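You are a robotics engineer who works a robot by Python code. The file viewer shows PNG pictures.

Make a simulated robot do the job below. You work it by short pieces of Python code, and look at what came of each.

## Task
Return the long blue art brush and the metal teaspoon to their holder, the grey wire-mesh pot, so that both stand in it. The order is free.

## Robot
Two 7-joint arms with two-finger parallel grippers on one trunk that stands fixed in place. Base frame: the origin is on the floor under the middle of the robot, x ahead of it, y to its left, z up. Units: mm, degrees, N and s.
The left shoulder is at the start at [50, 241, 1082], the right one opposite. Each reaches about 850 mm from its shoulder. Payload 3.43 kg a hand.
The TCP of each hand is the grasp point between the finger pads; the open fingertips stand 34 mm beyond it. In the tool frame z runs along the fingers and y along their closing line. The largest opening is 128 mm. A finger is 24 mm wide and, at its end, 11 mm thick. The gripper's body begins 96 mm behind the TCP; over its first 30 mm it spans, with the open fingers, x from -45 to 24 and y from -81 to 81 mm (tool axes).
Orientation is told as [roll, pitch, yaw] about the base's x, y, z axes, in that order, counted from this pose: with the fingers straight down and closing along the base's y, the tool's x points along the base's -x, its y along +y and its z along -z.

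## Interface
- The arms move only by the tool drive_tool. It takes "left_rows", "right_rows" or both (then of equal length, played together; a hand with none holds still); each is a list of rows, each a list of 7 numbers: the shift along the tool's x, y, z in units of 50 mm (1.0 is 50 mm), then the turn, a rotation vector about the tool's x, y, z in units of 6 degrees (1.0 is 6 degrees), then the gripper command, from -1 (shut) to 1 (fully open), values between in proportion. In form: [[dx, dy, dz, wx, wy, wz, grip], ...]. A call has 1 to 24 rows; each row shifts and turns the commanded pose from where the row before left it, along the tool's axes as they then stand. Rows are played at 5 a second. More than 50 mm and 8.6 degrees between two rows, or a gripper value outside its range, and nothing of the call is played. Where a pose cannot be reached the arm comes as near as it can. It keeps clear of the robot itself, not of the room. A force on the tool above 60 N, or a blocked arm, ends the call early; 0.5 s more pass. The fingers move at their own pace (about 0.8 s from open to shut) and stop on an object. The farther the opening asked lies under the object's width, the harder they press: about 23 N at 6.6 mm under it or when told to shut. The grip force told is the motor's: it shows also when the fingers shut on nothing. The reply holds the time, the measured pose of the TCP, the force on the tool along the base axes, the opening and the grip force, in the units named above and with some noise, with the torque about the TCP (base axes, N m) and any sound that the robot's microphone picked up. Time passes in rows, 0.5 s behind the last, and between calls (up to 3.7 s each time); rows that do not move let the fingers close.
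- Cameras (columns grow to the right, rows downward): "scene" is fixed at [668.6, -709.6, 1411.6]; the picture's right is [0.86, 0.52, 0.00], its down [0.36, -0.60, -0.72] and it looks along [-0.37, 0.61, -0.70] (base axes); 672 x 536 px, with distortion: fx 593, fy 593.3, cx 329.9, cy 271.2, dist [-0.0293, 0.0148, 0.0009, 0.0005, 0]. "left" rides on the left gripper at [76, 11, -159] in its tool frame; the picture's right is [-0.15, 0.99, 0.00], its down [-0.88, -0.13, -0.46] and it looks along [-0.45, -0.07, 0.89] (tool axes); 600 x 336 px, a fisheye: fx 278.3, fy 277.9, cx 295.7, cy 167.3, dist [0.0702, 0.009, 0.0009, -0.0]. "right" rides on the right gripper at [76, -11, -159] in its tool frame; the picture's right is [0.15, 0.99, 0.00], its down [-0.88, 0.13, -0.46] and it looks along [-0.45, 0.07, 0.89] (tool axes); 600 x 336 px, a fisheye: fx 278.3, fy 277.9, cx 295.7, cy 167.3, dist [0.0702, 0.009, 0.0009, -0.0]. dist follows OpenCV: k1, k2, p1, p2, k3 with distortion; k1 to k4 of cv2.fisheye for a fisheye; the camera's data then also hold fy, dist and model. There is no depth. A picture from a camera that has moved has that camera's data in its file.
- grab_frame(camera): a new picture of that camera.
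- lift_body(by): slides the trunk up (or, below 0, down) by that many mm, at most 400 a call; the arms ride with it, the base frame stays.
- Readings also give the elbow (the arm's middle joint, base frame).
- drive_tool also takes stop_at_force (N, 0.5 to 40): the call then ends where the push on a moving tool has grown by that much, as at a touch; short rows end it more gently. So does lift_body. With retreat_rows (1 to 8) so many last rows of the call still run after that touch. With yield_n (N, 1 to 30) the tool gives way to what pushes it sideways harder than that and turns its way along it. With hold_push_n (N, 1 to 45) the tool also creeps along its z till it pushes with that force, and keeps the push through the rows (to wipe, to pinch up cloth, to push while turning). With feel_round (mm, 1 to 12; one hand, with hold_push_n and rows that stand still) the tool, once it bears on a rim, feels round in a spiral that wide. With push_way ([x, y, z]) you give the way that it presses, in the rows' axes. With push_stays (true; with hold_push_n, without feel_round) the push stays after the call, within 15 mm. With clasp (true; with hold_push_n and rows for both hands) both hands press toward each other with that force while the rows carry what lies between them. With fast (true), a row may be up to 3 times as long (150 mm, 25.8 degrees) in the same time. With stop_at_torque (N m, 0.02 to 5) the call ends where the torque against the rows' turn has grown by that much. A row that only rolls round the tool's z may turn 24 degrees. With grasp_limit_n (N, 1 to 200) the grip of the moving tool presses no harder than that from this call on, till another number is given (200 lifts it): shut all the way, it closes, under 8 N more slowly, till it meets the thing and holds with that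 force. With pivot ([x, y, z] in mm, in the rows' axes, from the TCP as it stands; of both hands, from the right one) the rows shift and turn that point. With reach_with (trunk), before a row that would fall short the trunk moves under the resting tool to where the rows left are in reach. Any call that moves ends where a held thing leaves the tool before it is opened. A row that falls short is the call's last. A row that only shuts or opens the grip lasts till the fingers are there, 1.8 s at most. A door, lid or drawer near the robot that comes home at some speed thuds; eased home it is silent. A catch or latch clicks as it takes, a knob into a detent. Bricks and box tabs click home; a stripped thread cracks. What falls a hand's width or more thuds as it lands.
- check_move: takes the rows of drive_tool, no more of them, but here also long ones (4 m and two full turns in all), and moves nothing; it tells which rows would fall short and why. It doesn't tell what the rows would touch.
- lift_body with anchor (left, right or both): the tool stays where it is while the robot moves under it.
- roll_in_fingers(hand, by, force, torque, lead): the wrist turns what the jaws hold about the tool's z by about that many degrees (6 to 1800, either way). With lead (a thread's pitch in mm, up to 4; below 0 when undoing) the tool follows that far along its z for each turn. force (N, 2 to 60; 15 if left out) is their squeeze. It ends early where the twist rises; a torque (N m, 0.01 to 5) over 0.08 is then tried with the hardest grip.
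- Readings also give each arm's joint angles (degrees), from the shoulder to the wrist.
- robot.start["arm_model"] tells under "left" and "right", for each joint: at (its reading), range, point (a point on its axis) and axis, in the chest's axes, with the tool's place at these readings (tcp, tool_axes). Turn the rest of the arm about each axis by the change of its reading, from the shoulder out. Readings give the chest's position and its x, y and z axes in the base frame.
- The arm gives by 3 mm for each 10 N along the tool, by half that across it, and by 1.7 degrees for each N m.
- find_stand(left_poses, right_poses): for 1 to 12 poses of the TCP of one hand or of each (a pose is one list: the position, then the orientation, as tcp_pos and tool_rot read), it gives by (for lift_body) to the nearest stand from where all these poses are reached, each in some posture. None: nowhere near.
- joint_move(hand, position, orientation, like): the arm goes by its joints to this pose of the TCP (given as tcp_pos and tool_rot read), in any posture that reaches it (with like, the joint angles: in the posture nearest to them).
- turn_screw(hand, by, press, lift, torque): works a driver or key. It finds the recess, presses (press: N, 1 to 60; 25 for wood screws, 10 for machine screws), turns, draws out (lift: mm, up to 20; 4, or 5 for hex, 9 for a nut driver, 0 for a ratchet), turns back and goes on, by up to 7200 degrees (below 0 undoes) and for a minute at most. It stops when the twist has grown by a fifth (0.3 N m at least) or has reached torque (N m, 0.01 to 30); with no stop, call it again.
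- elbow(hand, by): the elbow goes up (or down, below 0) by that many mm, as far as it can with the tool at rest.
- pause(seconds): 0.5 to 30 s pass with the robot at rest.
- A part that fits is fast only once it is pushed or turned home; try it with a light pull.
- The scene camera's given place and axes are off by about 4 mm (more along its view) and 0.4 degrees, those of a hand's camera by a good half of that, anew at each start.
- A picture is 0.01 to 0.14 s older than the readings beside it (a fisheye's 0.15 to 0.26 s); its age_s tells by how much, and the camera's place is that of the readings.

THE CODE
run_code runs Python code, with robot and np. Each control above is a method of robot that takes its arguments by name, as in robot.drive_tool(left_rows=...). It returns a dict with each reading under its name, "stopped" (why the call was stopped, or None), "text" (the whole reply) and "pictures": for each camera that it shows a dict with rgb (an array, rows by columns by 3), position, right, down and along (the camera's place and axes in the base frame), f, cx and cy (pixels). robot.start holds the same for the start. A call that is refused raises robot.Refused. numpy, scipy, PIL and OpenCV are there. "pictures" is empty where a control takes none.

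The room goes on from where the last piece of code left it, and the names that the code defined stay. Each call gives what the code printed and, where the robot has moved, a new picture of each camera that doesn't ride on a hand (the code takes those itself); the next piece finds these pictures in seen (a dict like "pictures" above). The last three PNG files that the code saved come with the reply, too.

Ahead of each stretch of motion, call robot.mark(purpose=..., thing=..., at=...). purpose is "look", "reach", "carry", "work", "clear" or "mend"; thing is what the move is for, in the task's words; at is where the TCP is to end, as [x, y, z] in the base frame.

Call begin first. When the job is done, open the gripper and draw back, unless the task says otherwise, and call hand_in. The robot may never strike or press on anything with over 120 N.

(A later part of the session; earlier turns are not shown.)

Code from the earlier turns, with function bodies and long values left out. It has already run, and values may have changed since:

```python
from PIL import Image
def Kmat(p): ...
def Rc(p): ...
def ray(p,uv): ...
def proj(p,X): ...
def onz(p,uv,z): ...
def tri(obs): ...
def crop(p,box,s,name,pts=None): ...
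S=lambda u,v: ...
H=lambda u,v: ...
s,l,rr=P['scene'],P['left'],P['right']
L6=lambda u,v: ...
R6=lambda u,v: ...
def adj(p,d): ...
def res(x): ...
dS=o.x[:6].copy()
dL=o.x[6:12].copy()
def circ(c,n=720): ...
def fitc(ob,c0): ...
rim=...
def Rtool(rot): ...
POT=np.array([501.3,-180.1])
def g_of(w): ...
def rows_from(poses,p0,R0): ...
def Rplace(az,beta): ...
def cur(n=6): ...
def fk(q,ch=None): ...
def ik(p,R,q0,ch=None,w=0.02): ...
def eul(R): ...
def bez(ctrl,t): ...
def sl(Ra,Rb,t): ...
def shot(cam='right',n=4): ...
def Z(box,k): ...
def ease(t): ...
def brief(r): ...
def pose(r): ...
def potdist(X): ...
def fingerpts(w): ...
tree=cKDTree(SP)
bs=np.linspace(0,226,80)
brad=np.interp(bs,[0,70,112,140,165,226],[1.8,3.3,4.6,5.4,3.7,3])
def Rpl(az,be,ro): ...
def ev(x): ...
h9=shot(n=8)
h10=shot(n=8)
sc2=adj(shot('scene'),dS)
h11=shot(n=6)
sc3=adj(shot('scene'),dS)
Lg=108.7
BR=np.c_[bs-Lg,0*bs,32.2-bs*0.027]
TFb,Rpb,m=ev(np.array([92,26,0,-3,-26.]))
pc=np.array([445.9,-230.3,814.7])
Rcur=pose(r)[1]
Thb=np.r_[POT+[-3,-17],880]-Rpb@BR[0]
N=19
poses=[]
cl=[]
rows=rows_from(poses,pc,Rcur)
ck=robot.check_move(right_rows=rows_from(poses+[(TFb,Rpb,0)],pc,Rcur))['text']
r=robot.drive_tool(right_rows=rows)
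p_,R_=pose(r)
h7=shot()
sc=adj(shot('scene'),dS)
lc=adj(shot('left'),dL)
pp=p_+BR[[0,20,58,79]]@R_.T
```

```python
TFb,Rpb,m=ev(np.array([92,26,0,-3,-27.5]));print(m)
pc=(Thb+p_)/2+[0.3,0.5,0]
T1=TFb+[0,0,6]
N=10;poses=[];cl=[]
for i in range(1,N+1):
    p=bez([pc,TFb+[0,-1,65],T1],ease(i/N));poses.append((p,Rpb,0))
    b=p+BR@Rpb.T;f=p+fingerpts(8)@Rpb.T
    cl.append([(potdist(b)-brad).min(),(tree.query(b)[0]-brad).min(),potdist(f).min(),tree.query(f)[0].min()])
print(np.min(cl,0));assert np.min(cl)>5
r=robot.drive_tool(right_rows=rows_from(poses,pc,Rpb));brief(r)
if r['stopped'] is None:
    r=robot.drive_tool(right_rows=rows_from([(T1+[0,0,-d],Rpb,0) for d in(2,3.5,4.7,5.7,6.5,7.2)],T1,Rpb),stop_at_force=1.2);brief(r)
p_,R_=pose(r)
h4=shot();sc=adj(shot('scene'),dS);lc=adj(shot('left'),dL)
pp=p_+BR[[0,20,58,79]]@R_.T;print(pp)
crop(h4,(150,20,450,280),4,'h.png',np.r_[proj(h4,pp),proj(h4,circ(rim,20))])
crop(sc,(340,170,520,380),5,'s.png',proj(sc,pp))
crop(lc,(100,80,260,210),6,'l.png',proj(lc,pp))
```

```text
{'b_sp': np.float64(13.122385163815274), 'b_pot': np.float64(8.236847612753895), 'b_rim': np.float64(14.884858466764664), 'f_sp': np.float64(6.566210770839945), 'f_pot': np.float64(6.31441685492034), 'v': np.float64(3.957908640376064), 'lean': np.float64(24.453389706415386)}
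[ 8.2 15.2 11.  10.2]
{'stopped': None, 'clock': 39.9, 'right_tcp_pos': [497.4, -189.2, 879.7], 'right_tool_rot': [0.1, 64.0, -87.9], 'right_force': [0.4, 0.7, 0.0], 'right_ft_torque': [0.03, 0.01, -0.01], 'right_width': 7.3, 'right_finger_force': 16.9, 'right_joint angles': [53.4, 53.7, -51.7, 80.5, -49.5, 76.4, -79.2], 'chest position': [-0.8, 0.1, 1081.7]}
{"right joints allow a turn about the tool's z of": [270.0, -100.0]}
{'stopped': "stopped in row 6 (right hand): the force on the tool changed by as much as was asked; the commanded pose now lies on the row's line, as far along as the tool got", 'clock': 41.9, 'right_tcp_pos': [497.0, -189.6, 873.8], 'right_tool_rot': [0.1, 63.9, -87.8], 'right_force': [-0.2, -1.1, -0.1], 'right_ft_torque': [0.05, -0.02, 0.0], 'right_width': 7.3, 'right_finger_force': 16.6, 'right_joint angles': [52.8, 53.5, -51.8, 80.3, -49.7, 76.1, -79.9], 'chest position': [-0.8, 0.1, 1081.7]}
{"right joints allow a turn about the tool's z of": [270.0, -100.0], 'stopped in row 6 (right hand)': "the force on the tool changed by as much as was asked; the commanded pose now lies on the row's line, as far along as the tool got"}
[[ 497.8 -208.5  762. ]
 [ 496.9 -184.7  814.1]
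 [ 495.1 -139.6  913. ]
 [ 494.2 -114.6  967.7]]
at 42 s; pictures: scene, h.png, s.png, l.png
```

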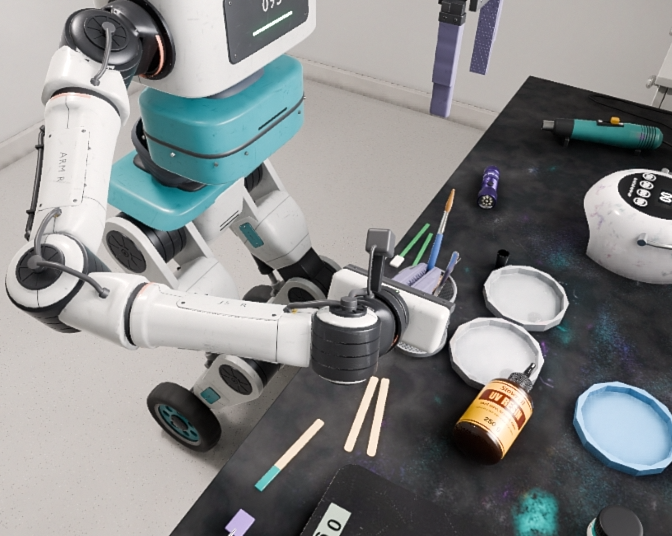

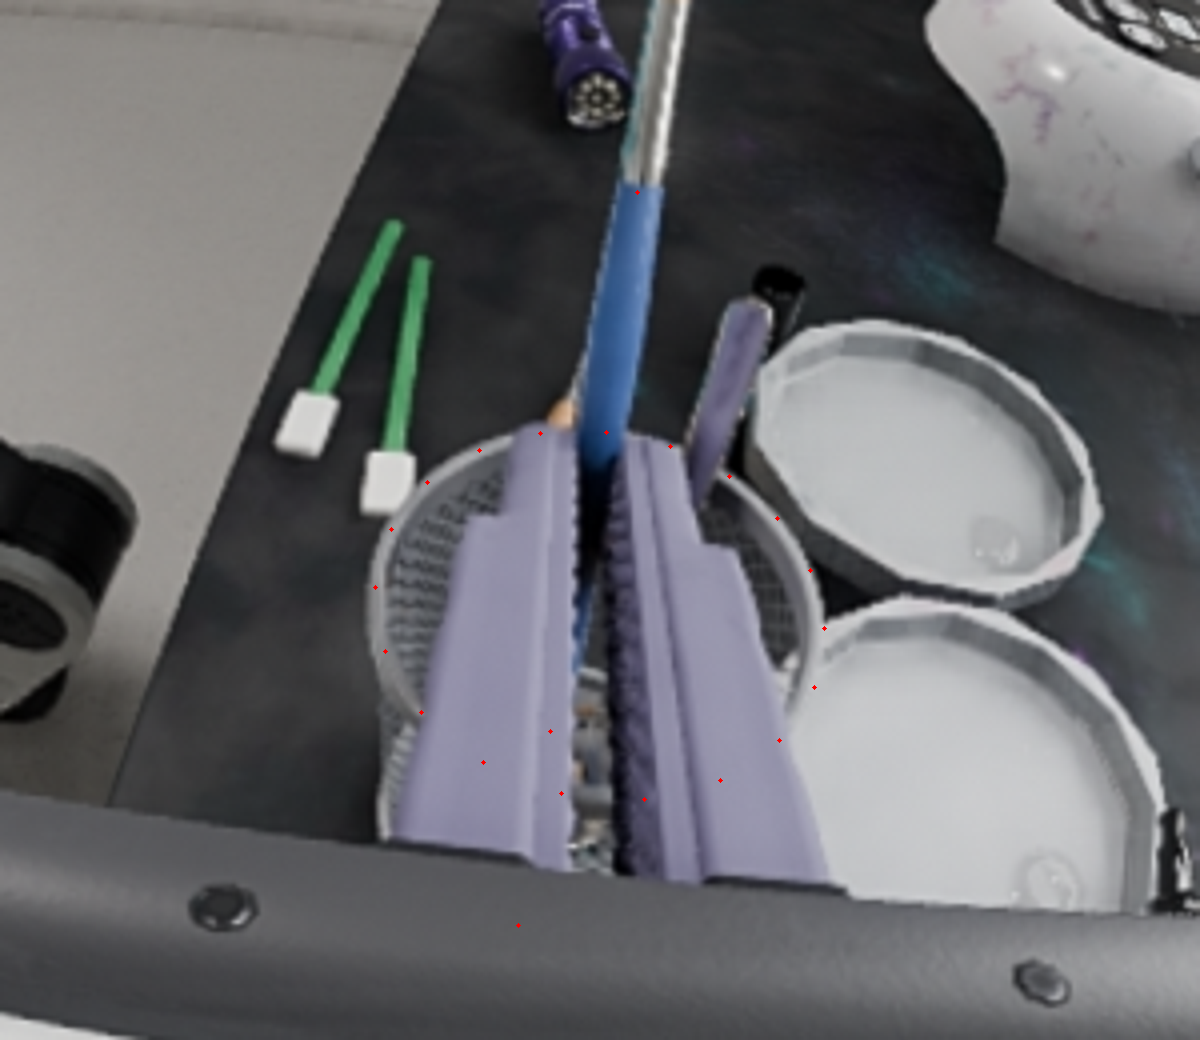

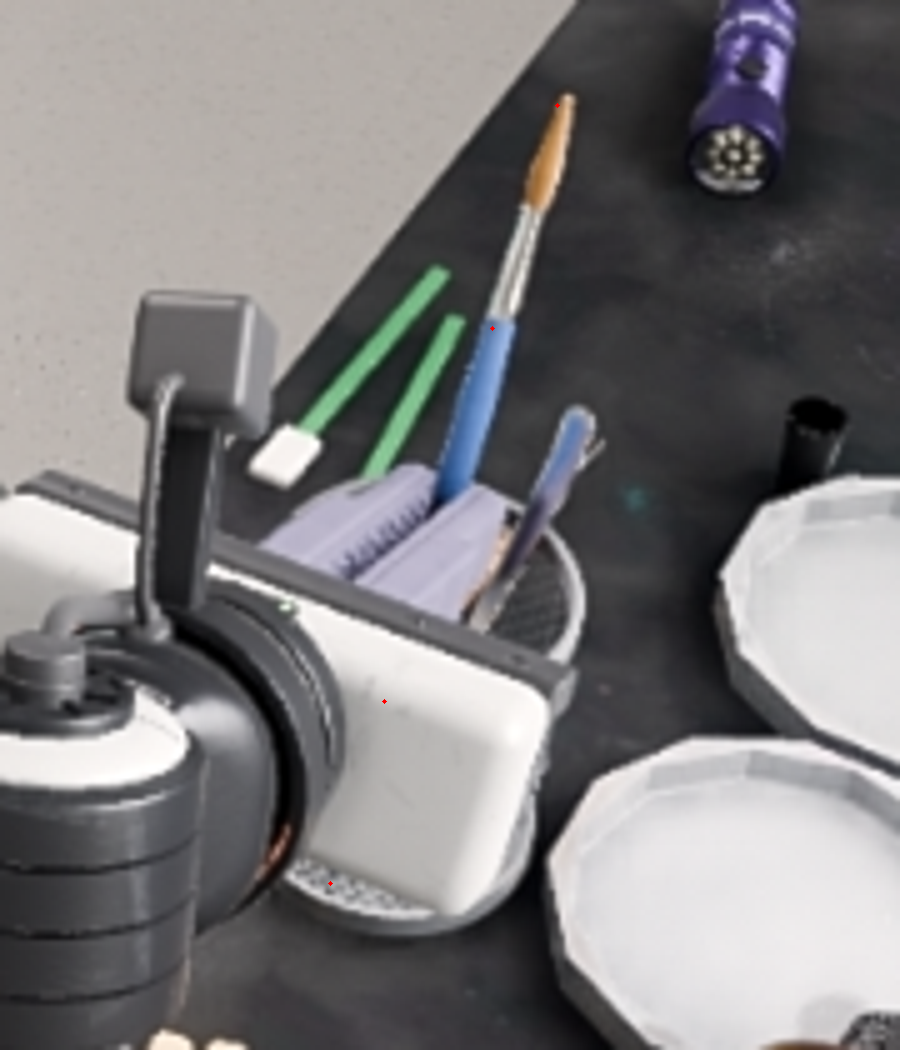

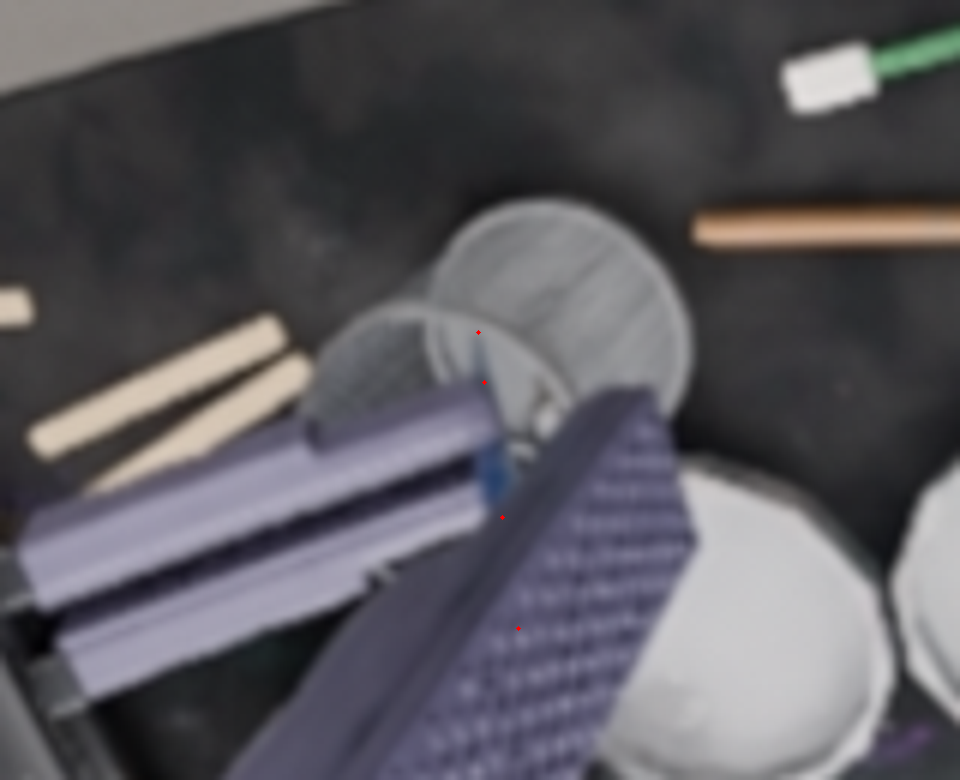

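```python
pc=p_.copy();End=pc+np.array([-45,-140,105])
robot.mark(purpose='clear',thing='long blue art brush',at=[float(a) for a in End])
r=robot.drive_tool(right_rows=[[0,0,0,0,0,0,g_of(16)]]);brief(r)
h4=shot();sc=adj(shot('scene'),dS)
crop(h4,(150,20,450,280),4,'h.png')
crop(sc,(340,170,520,380),5,'s.png')
```

```text
{'stopped': None, 'clock': 42.7, 'right_tcp_pos': [496.9, -189.7, 873.7], 'right_tool_rot': [0.1, 63.9, -87.8], 'right_force': [-0.8, 0.6, -1.2], 'right_ft_torque': [-0.01, 0.0, -0.02], 'right_width': 16.2, 'right_finger_force': 0.0, 'right_joint angles': [52.8, 53.5, -51.8, 80.3, -49.7, 76.1, -79.9], 'chest position': [-0.8, 0.1, 1081.7]}
{'left_mean force': [0.04, -0.08, -0.23], 'right_mean force': [-0.15, -0.02, 0.47], "right joints allow a turn about the tool's z of": [270.0, -100.0]}
at 43 s; pictures: scene, h.png, s.png
```

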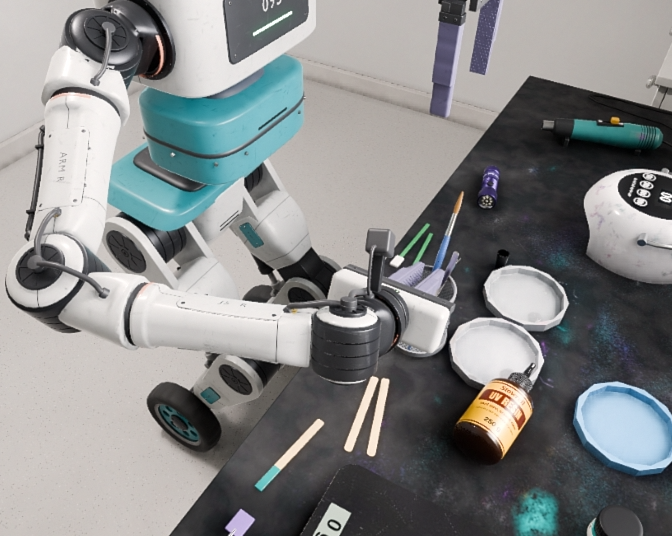

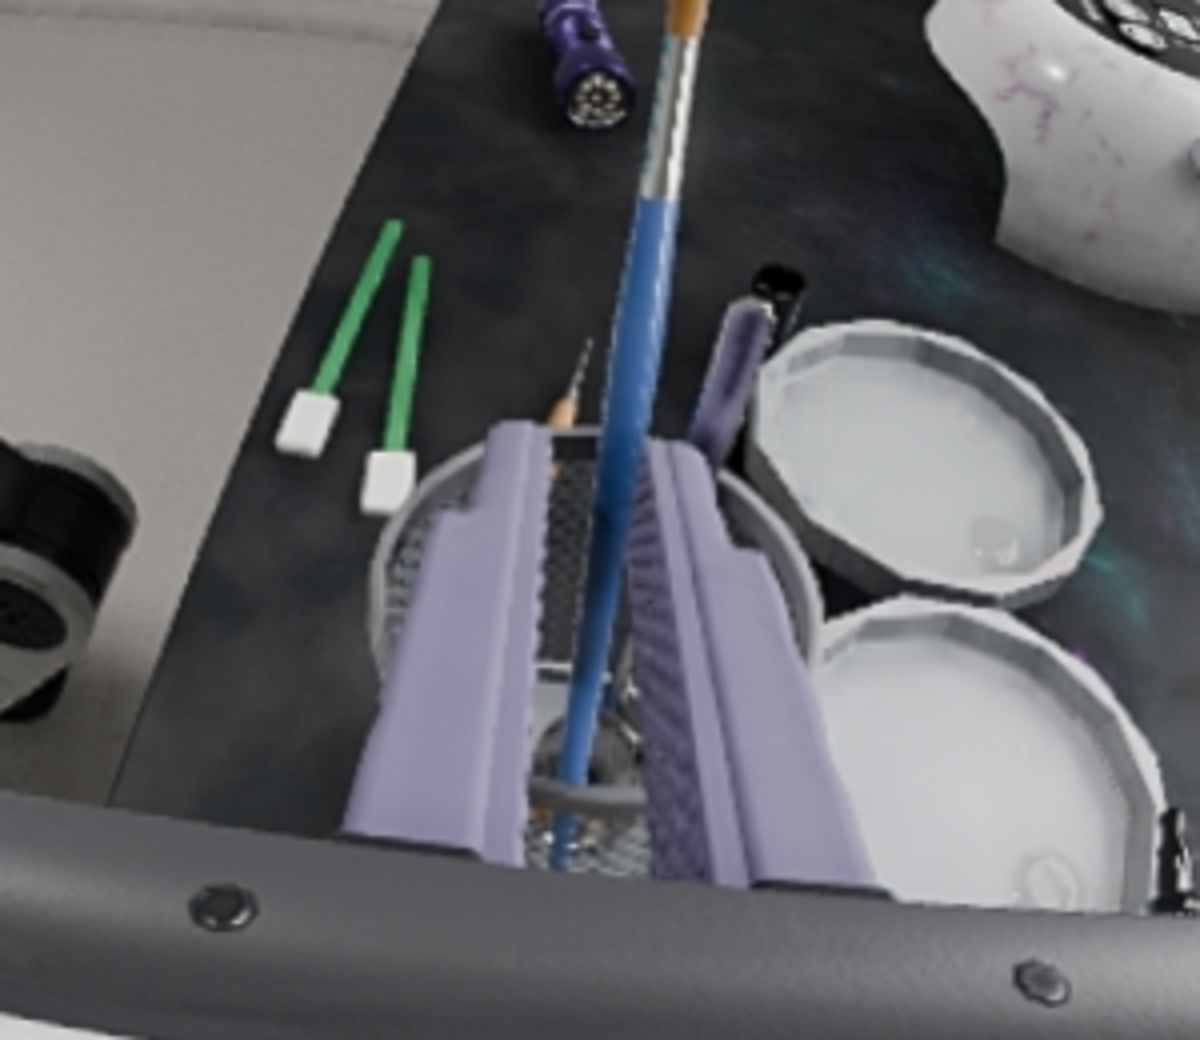

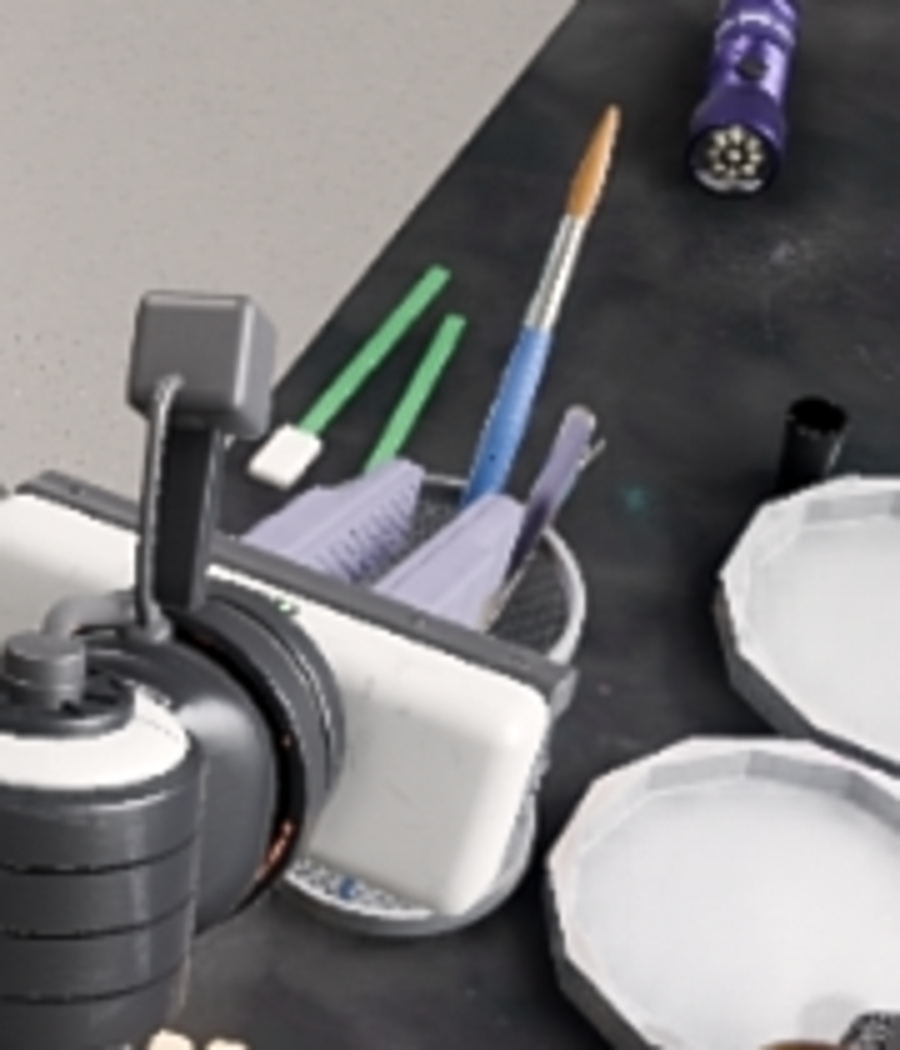

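```python
N=12;poses=[];cl=[]
for i in range(1,N+1):
    p=bez([pc,pc+[2,-60,48],End],ease(i/N));w=16 if i<7 else 128;poses.append((p,Rpb,w))
    f=p+fingerpts(w)@Rpb.T;cl.append([potdist(f).min(),tree.query(f)[0].min()])
print(np.array(cl).T);assert np.min(cl)>5
rows=rows_from(poses,pc,Rpb);ck=robot.check_move(right_rows=rows)['text'];print(ck);assert 'every row' in ck
r=robot.drive_tool(right_rows=rows);brief(r)
h4=shot();sc=adj(shot('scene'),dS);lc=adj(shot('left'),dL)
crop(h4,(200,40,500,280),4,'h.png',proj(h4,circ(rim,20)))
crop(sc,(340,170,520,380),5,'s.png',proj(sc,circ(rim,20)))
Image.fromarray(np.clip(np.abs(sc['rgb'].astype(int)-s['rgb'])*3,0,255).astype(np.uint8)).save('d.png')
```

```text
[[  7.7  11.2  13.6  15.8  25.5  39.2  63.   80.1  96.5 110.5 120.2 123.8]
 [  9.7  17.7  30.3  46.7  66.1  87.6 107.2 127.  145.5 160.9 171.1 174.9]]
every row is in reach
{'stopped': None, 'clock': 45.5, 'right_tcp_pos': [452.7, -329.3, 980.7], 'right_tool_rot': [-0.5, 64.1, -88.3], 'right_force': [-0.5, -0.4, 0.0], 'right_ft_torque': [0.0, 0.01, 0.0], 'right_width': 127.5, 'right_finger_force': 0.1, 'right_joint angles': [58.2, 68.3, -44.0, 74.9, -40.4, 96.9, -79.6], 'chest position': [-0.9, 0.1, 1081.7]}
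{"right joints allow a turn about the tool's z of": [260.0, -100.0]}
at 45 s; pictures: scene, h.png, s.png, d.png
```

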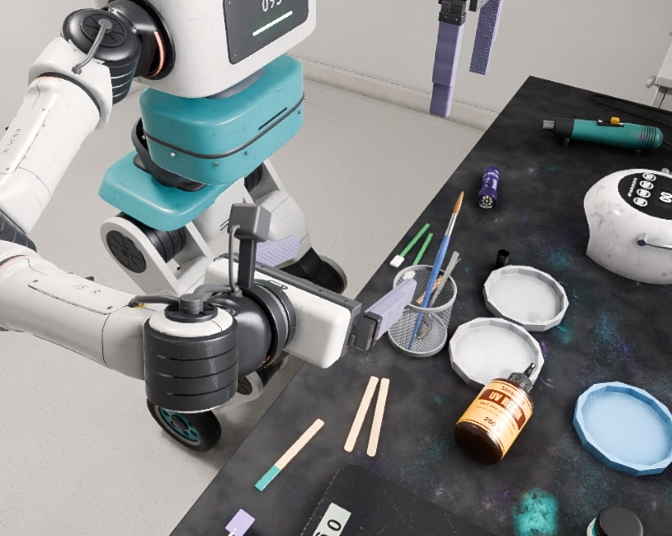

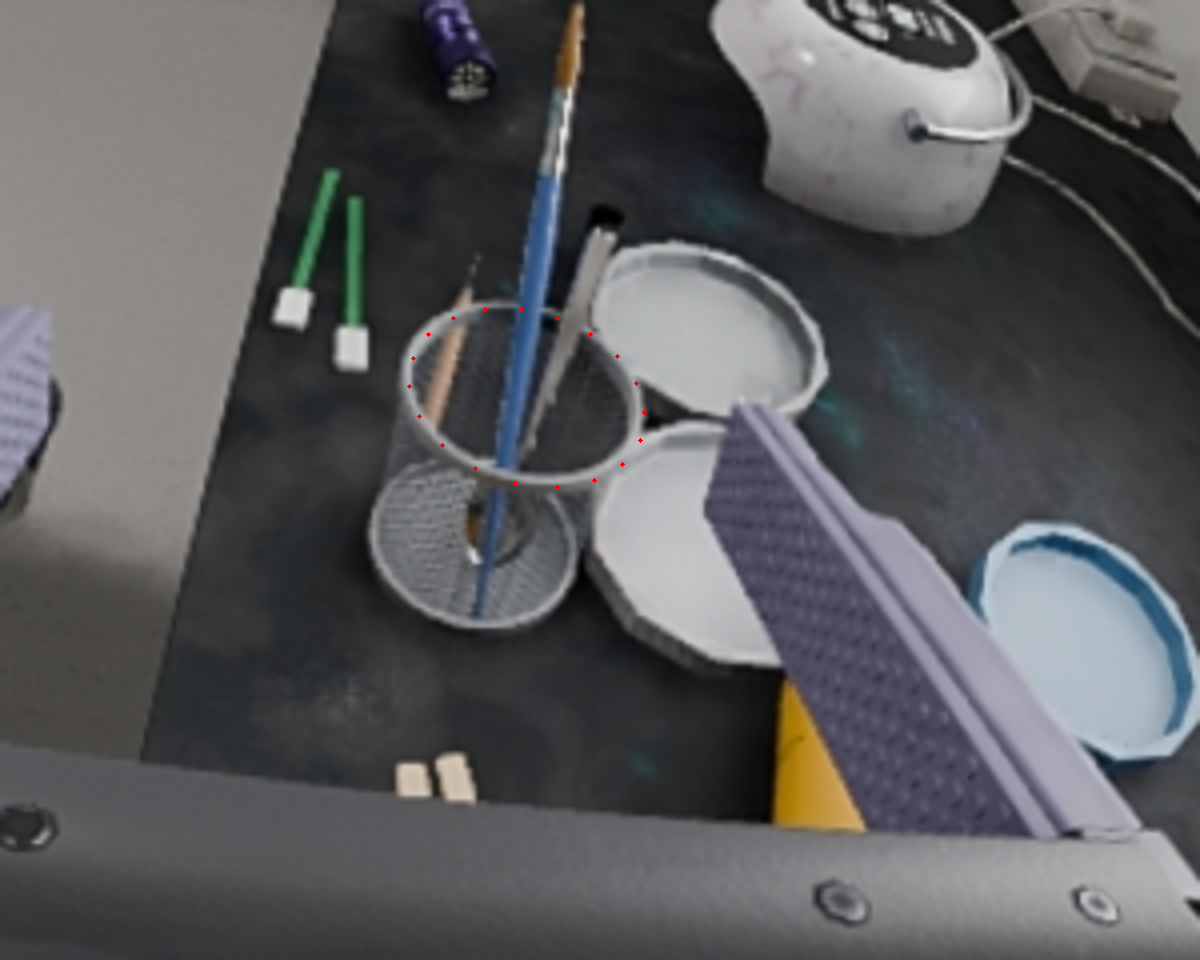

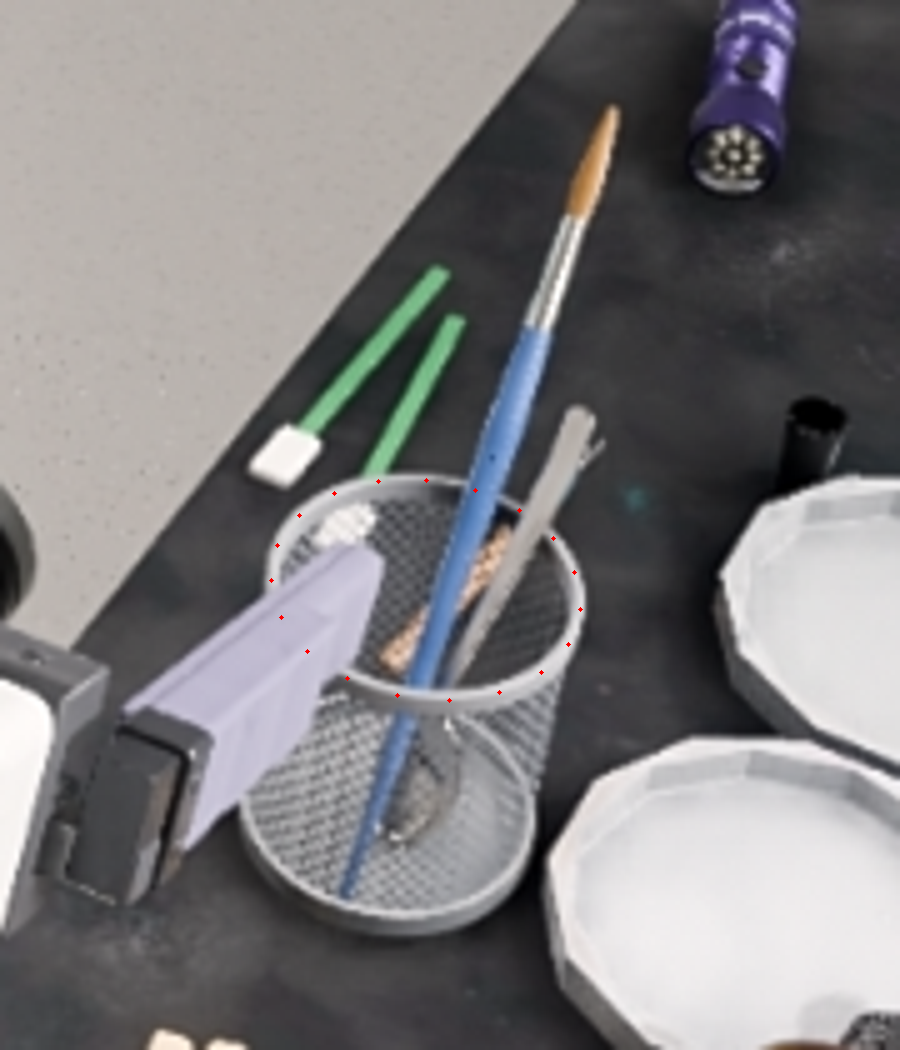

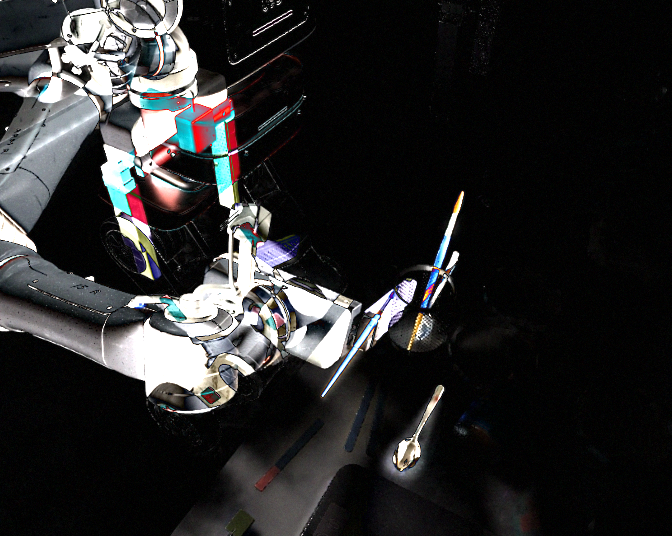

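Request:
hand_in()

```text
Handed in.
```

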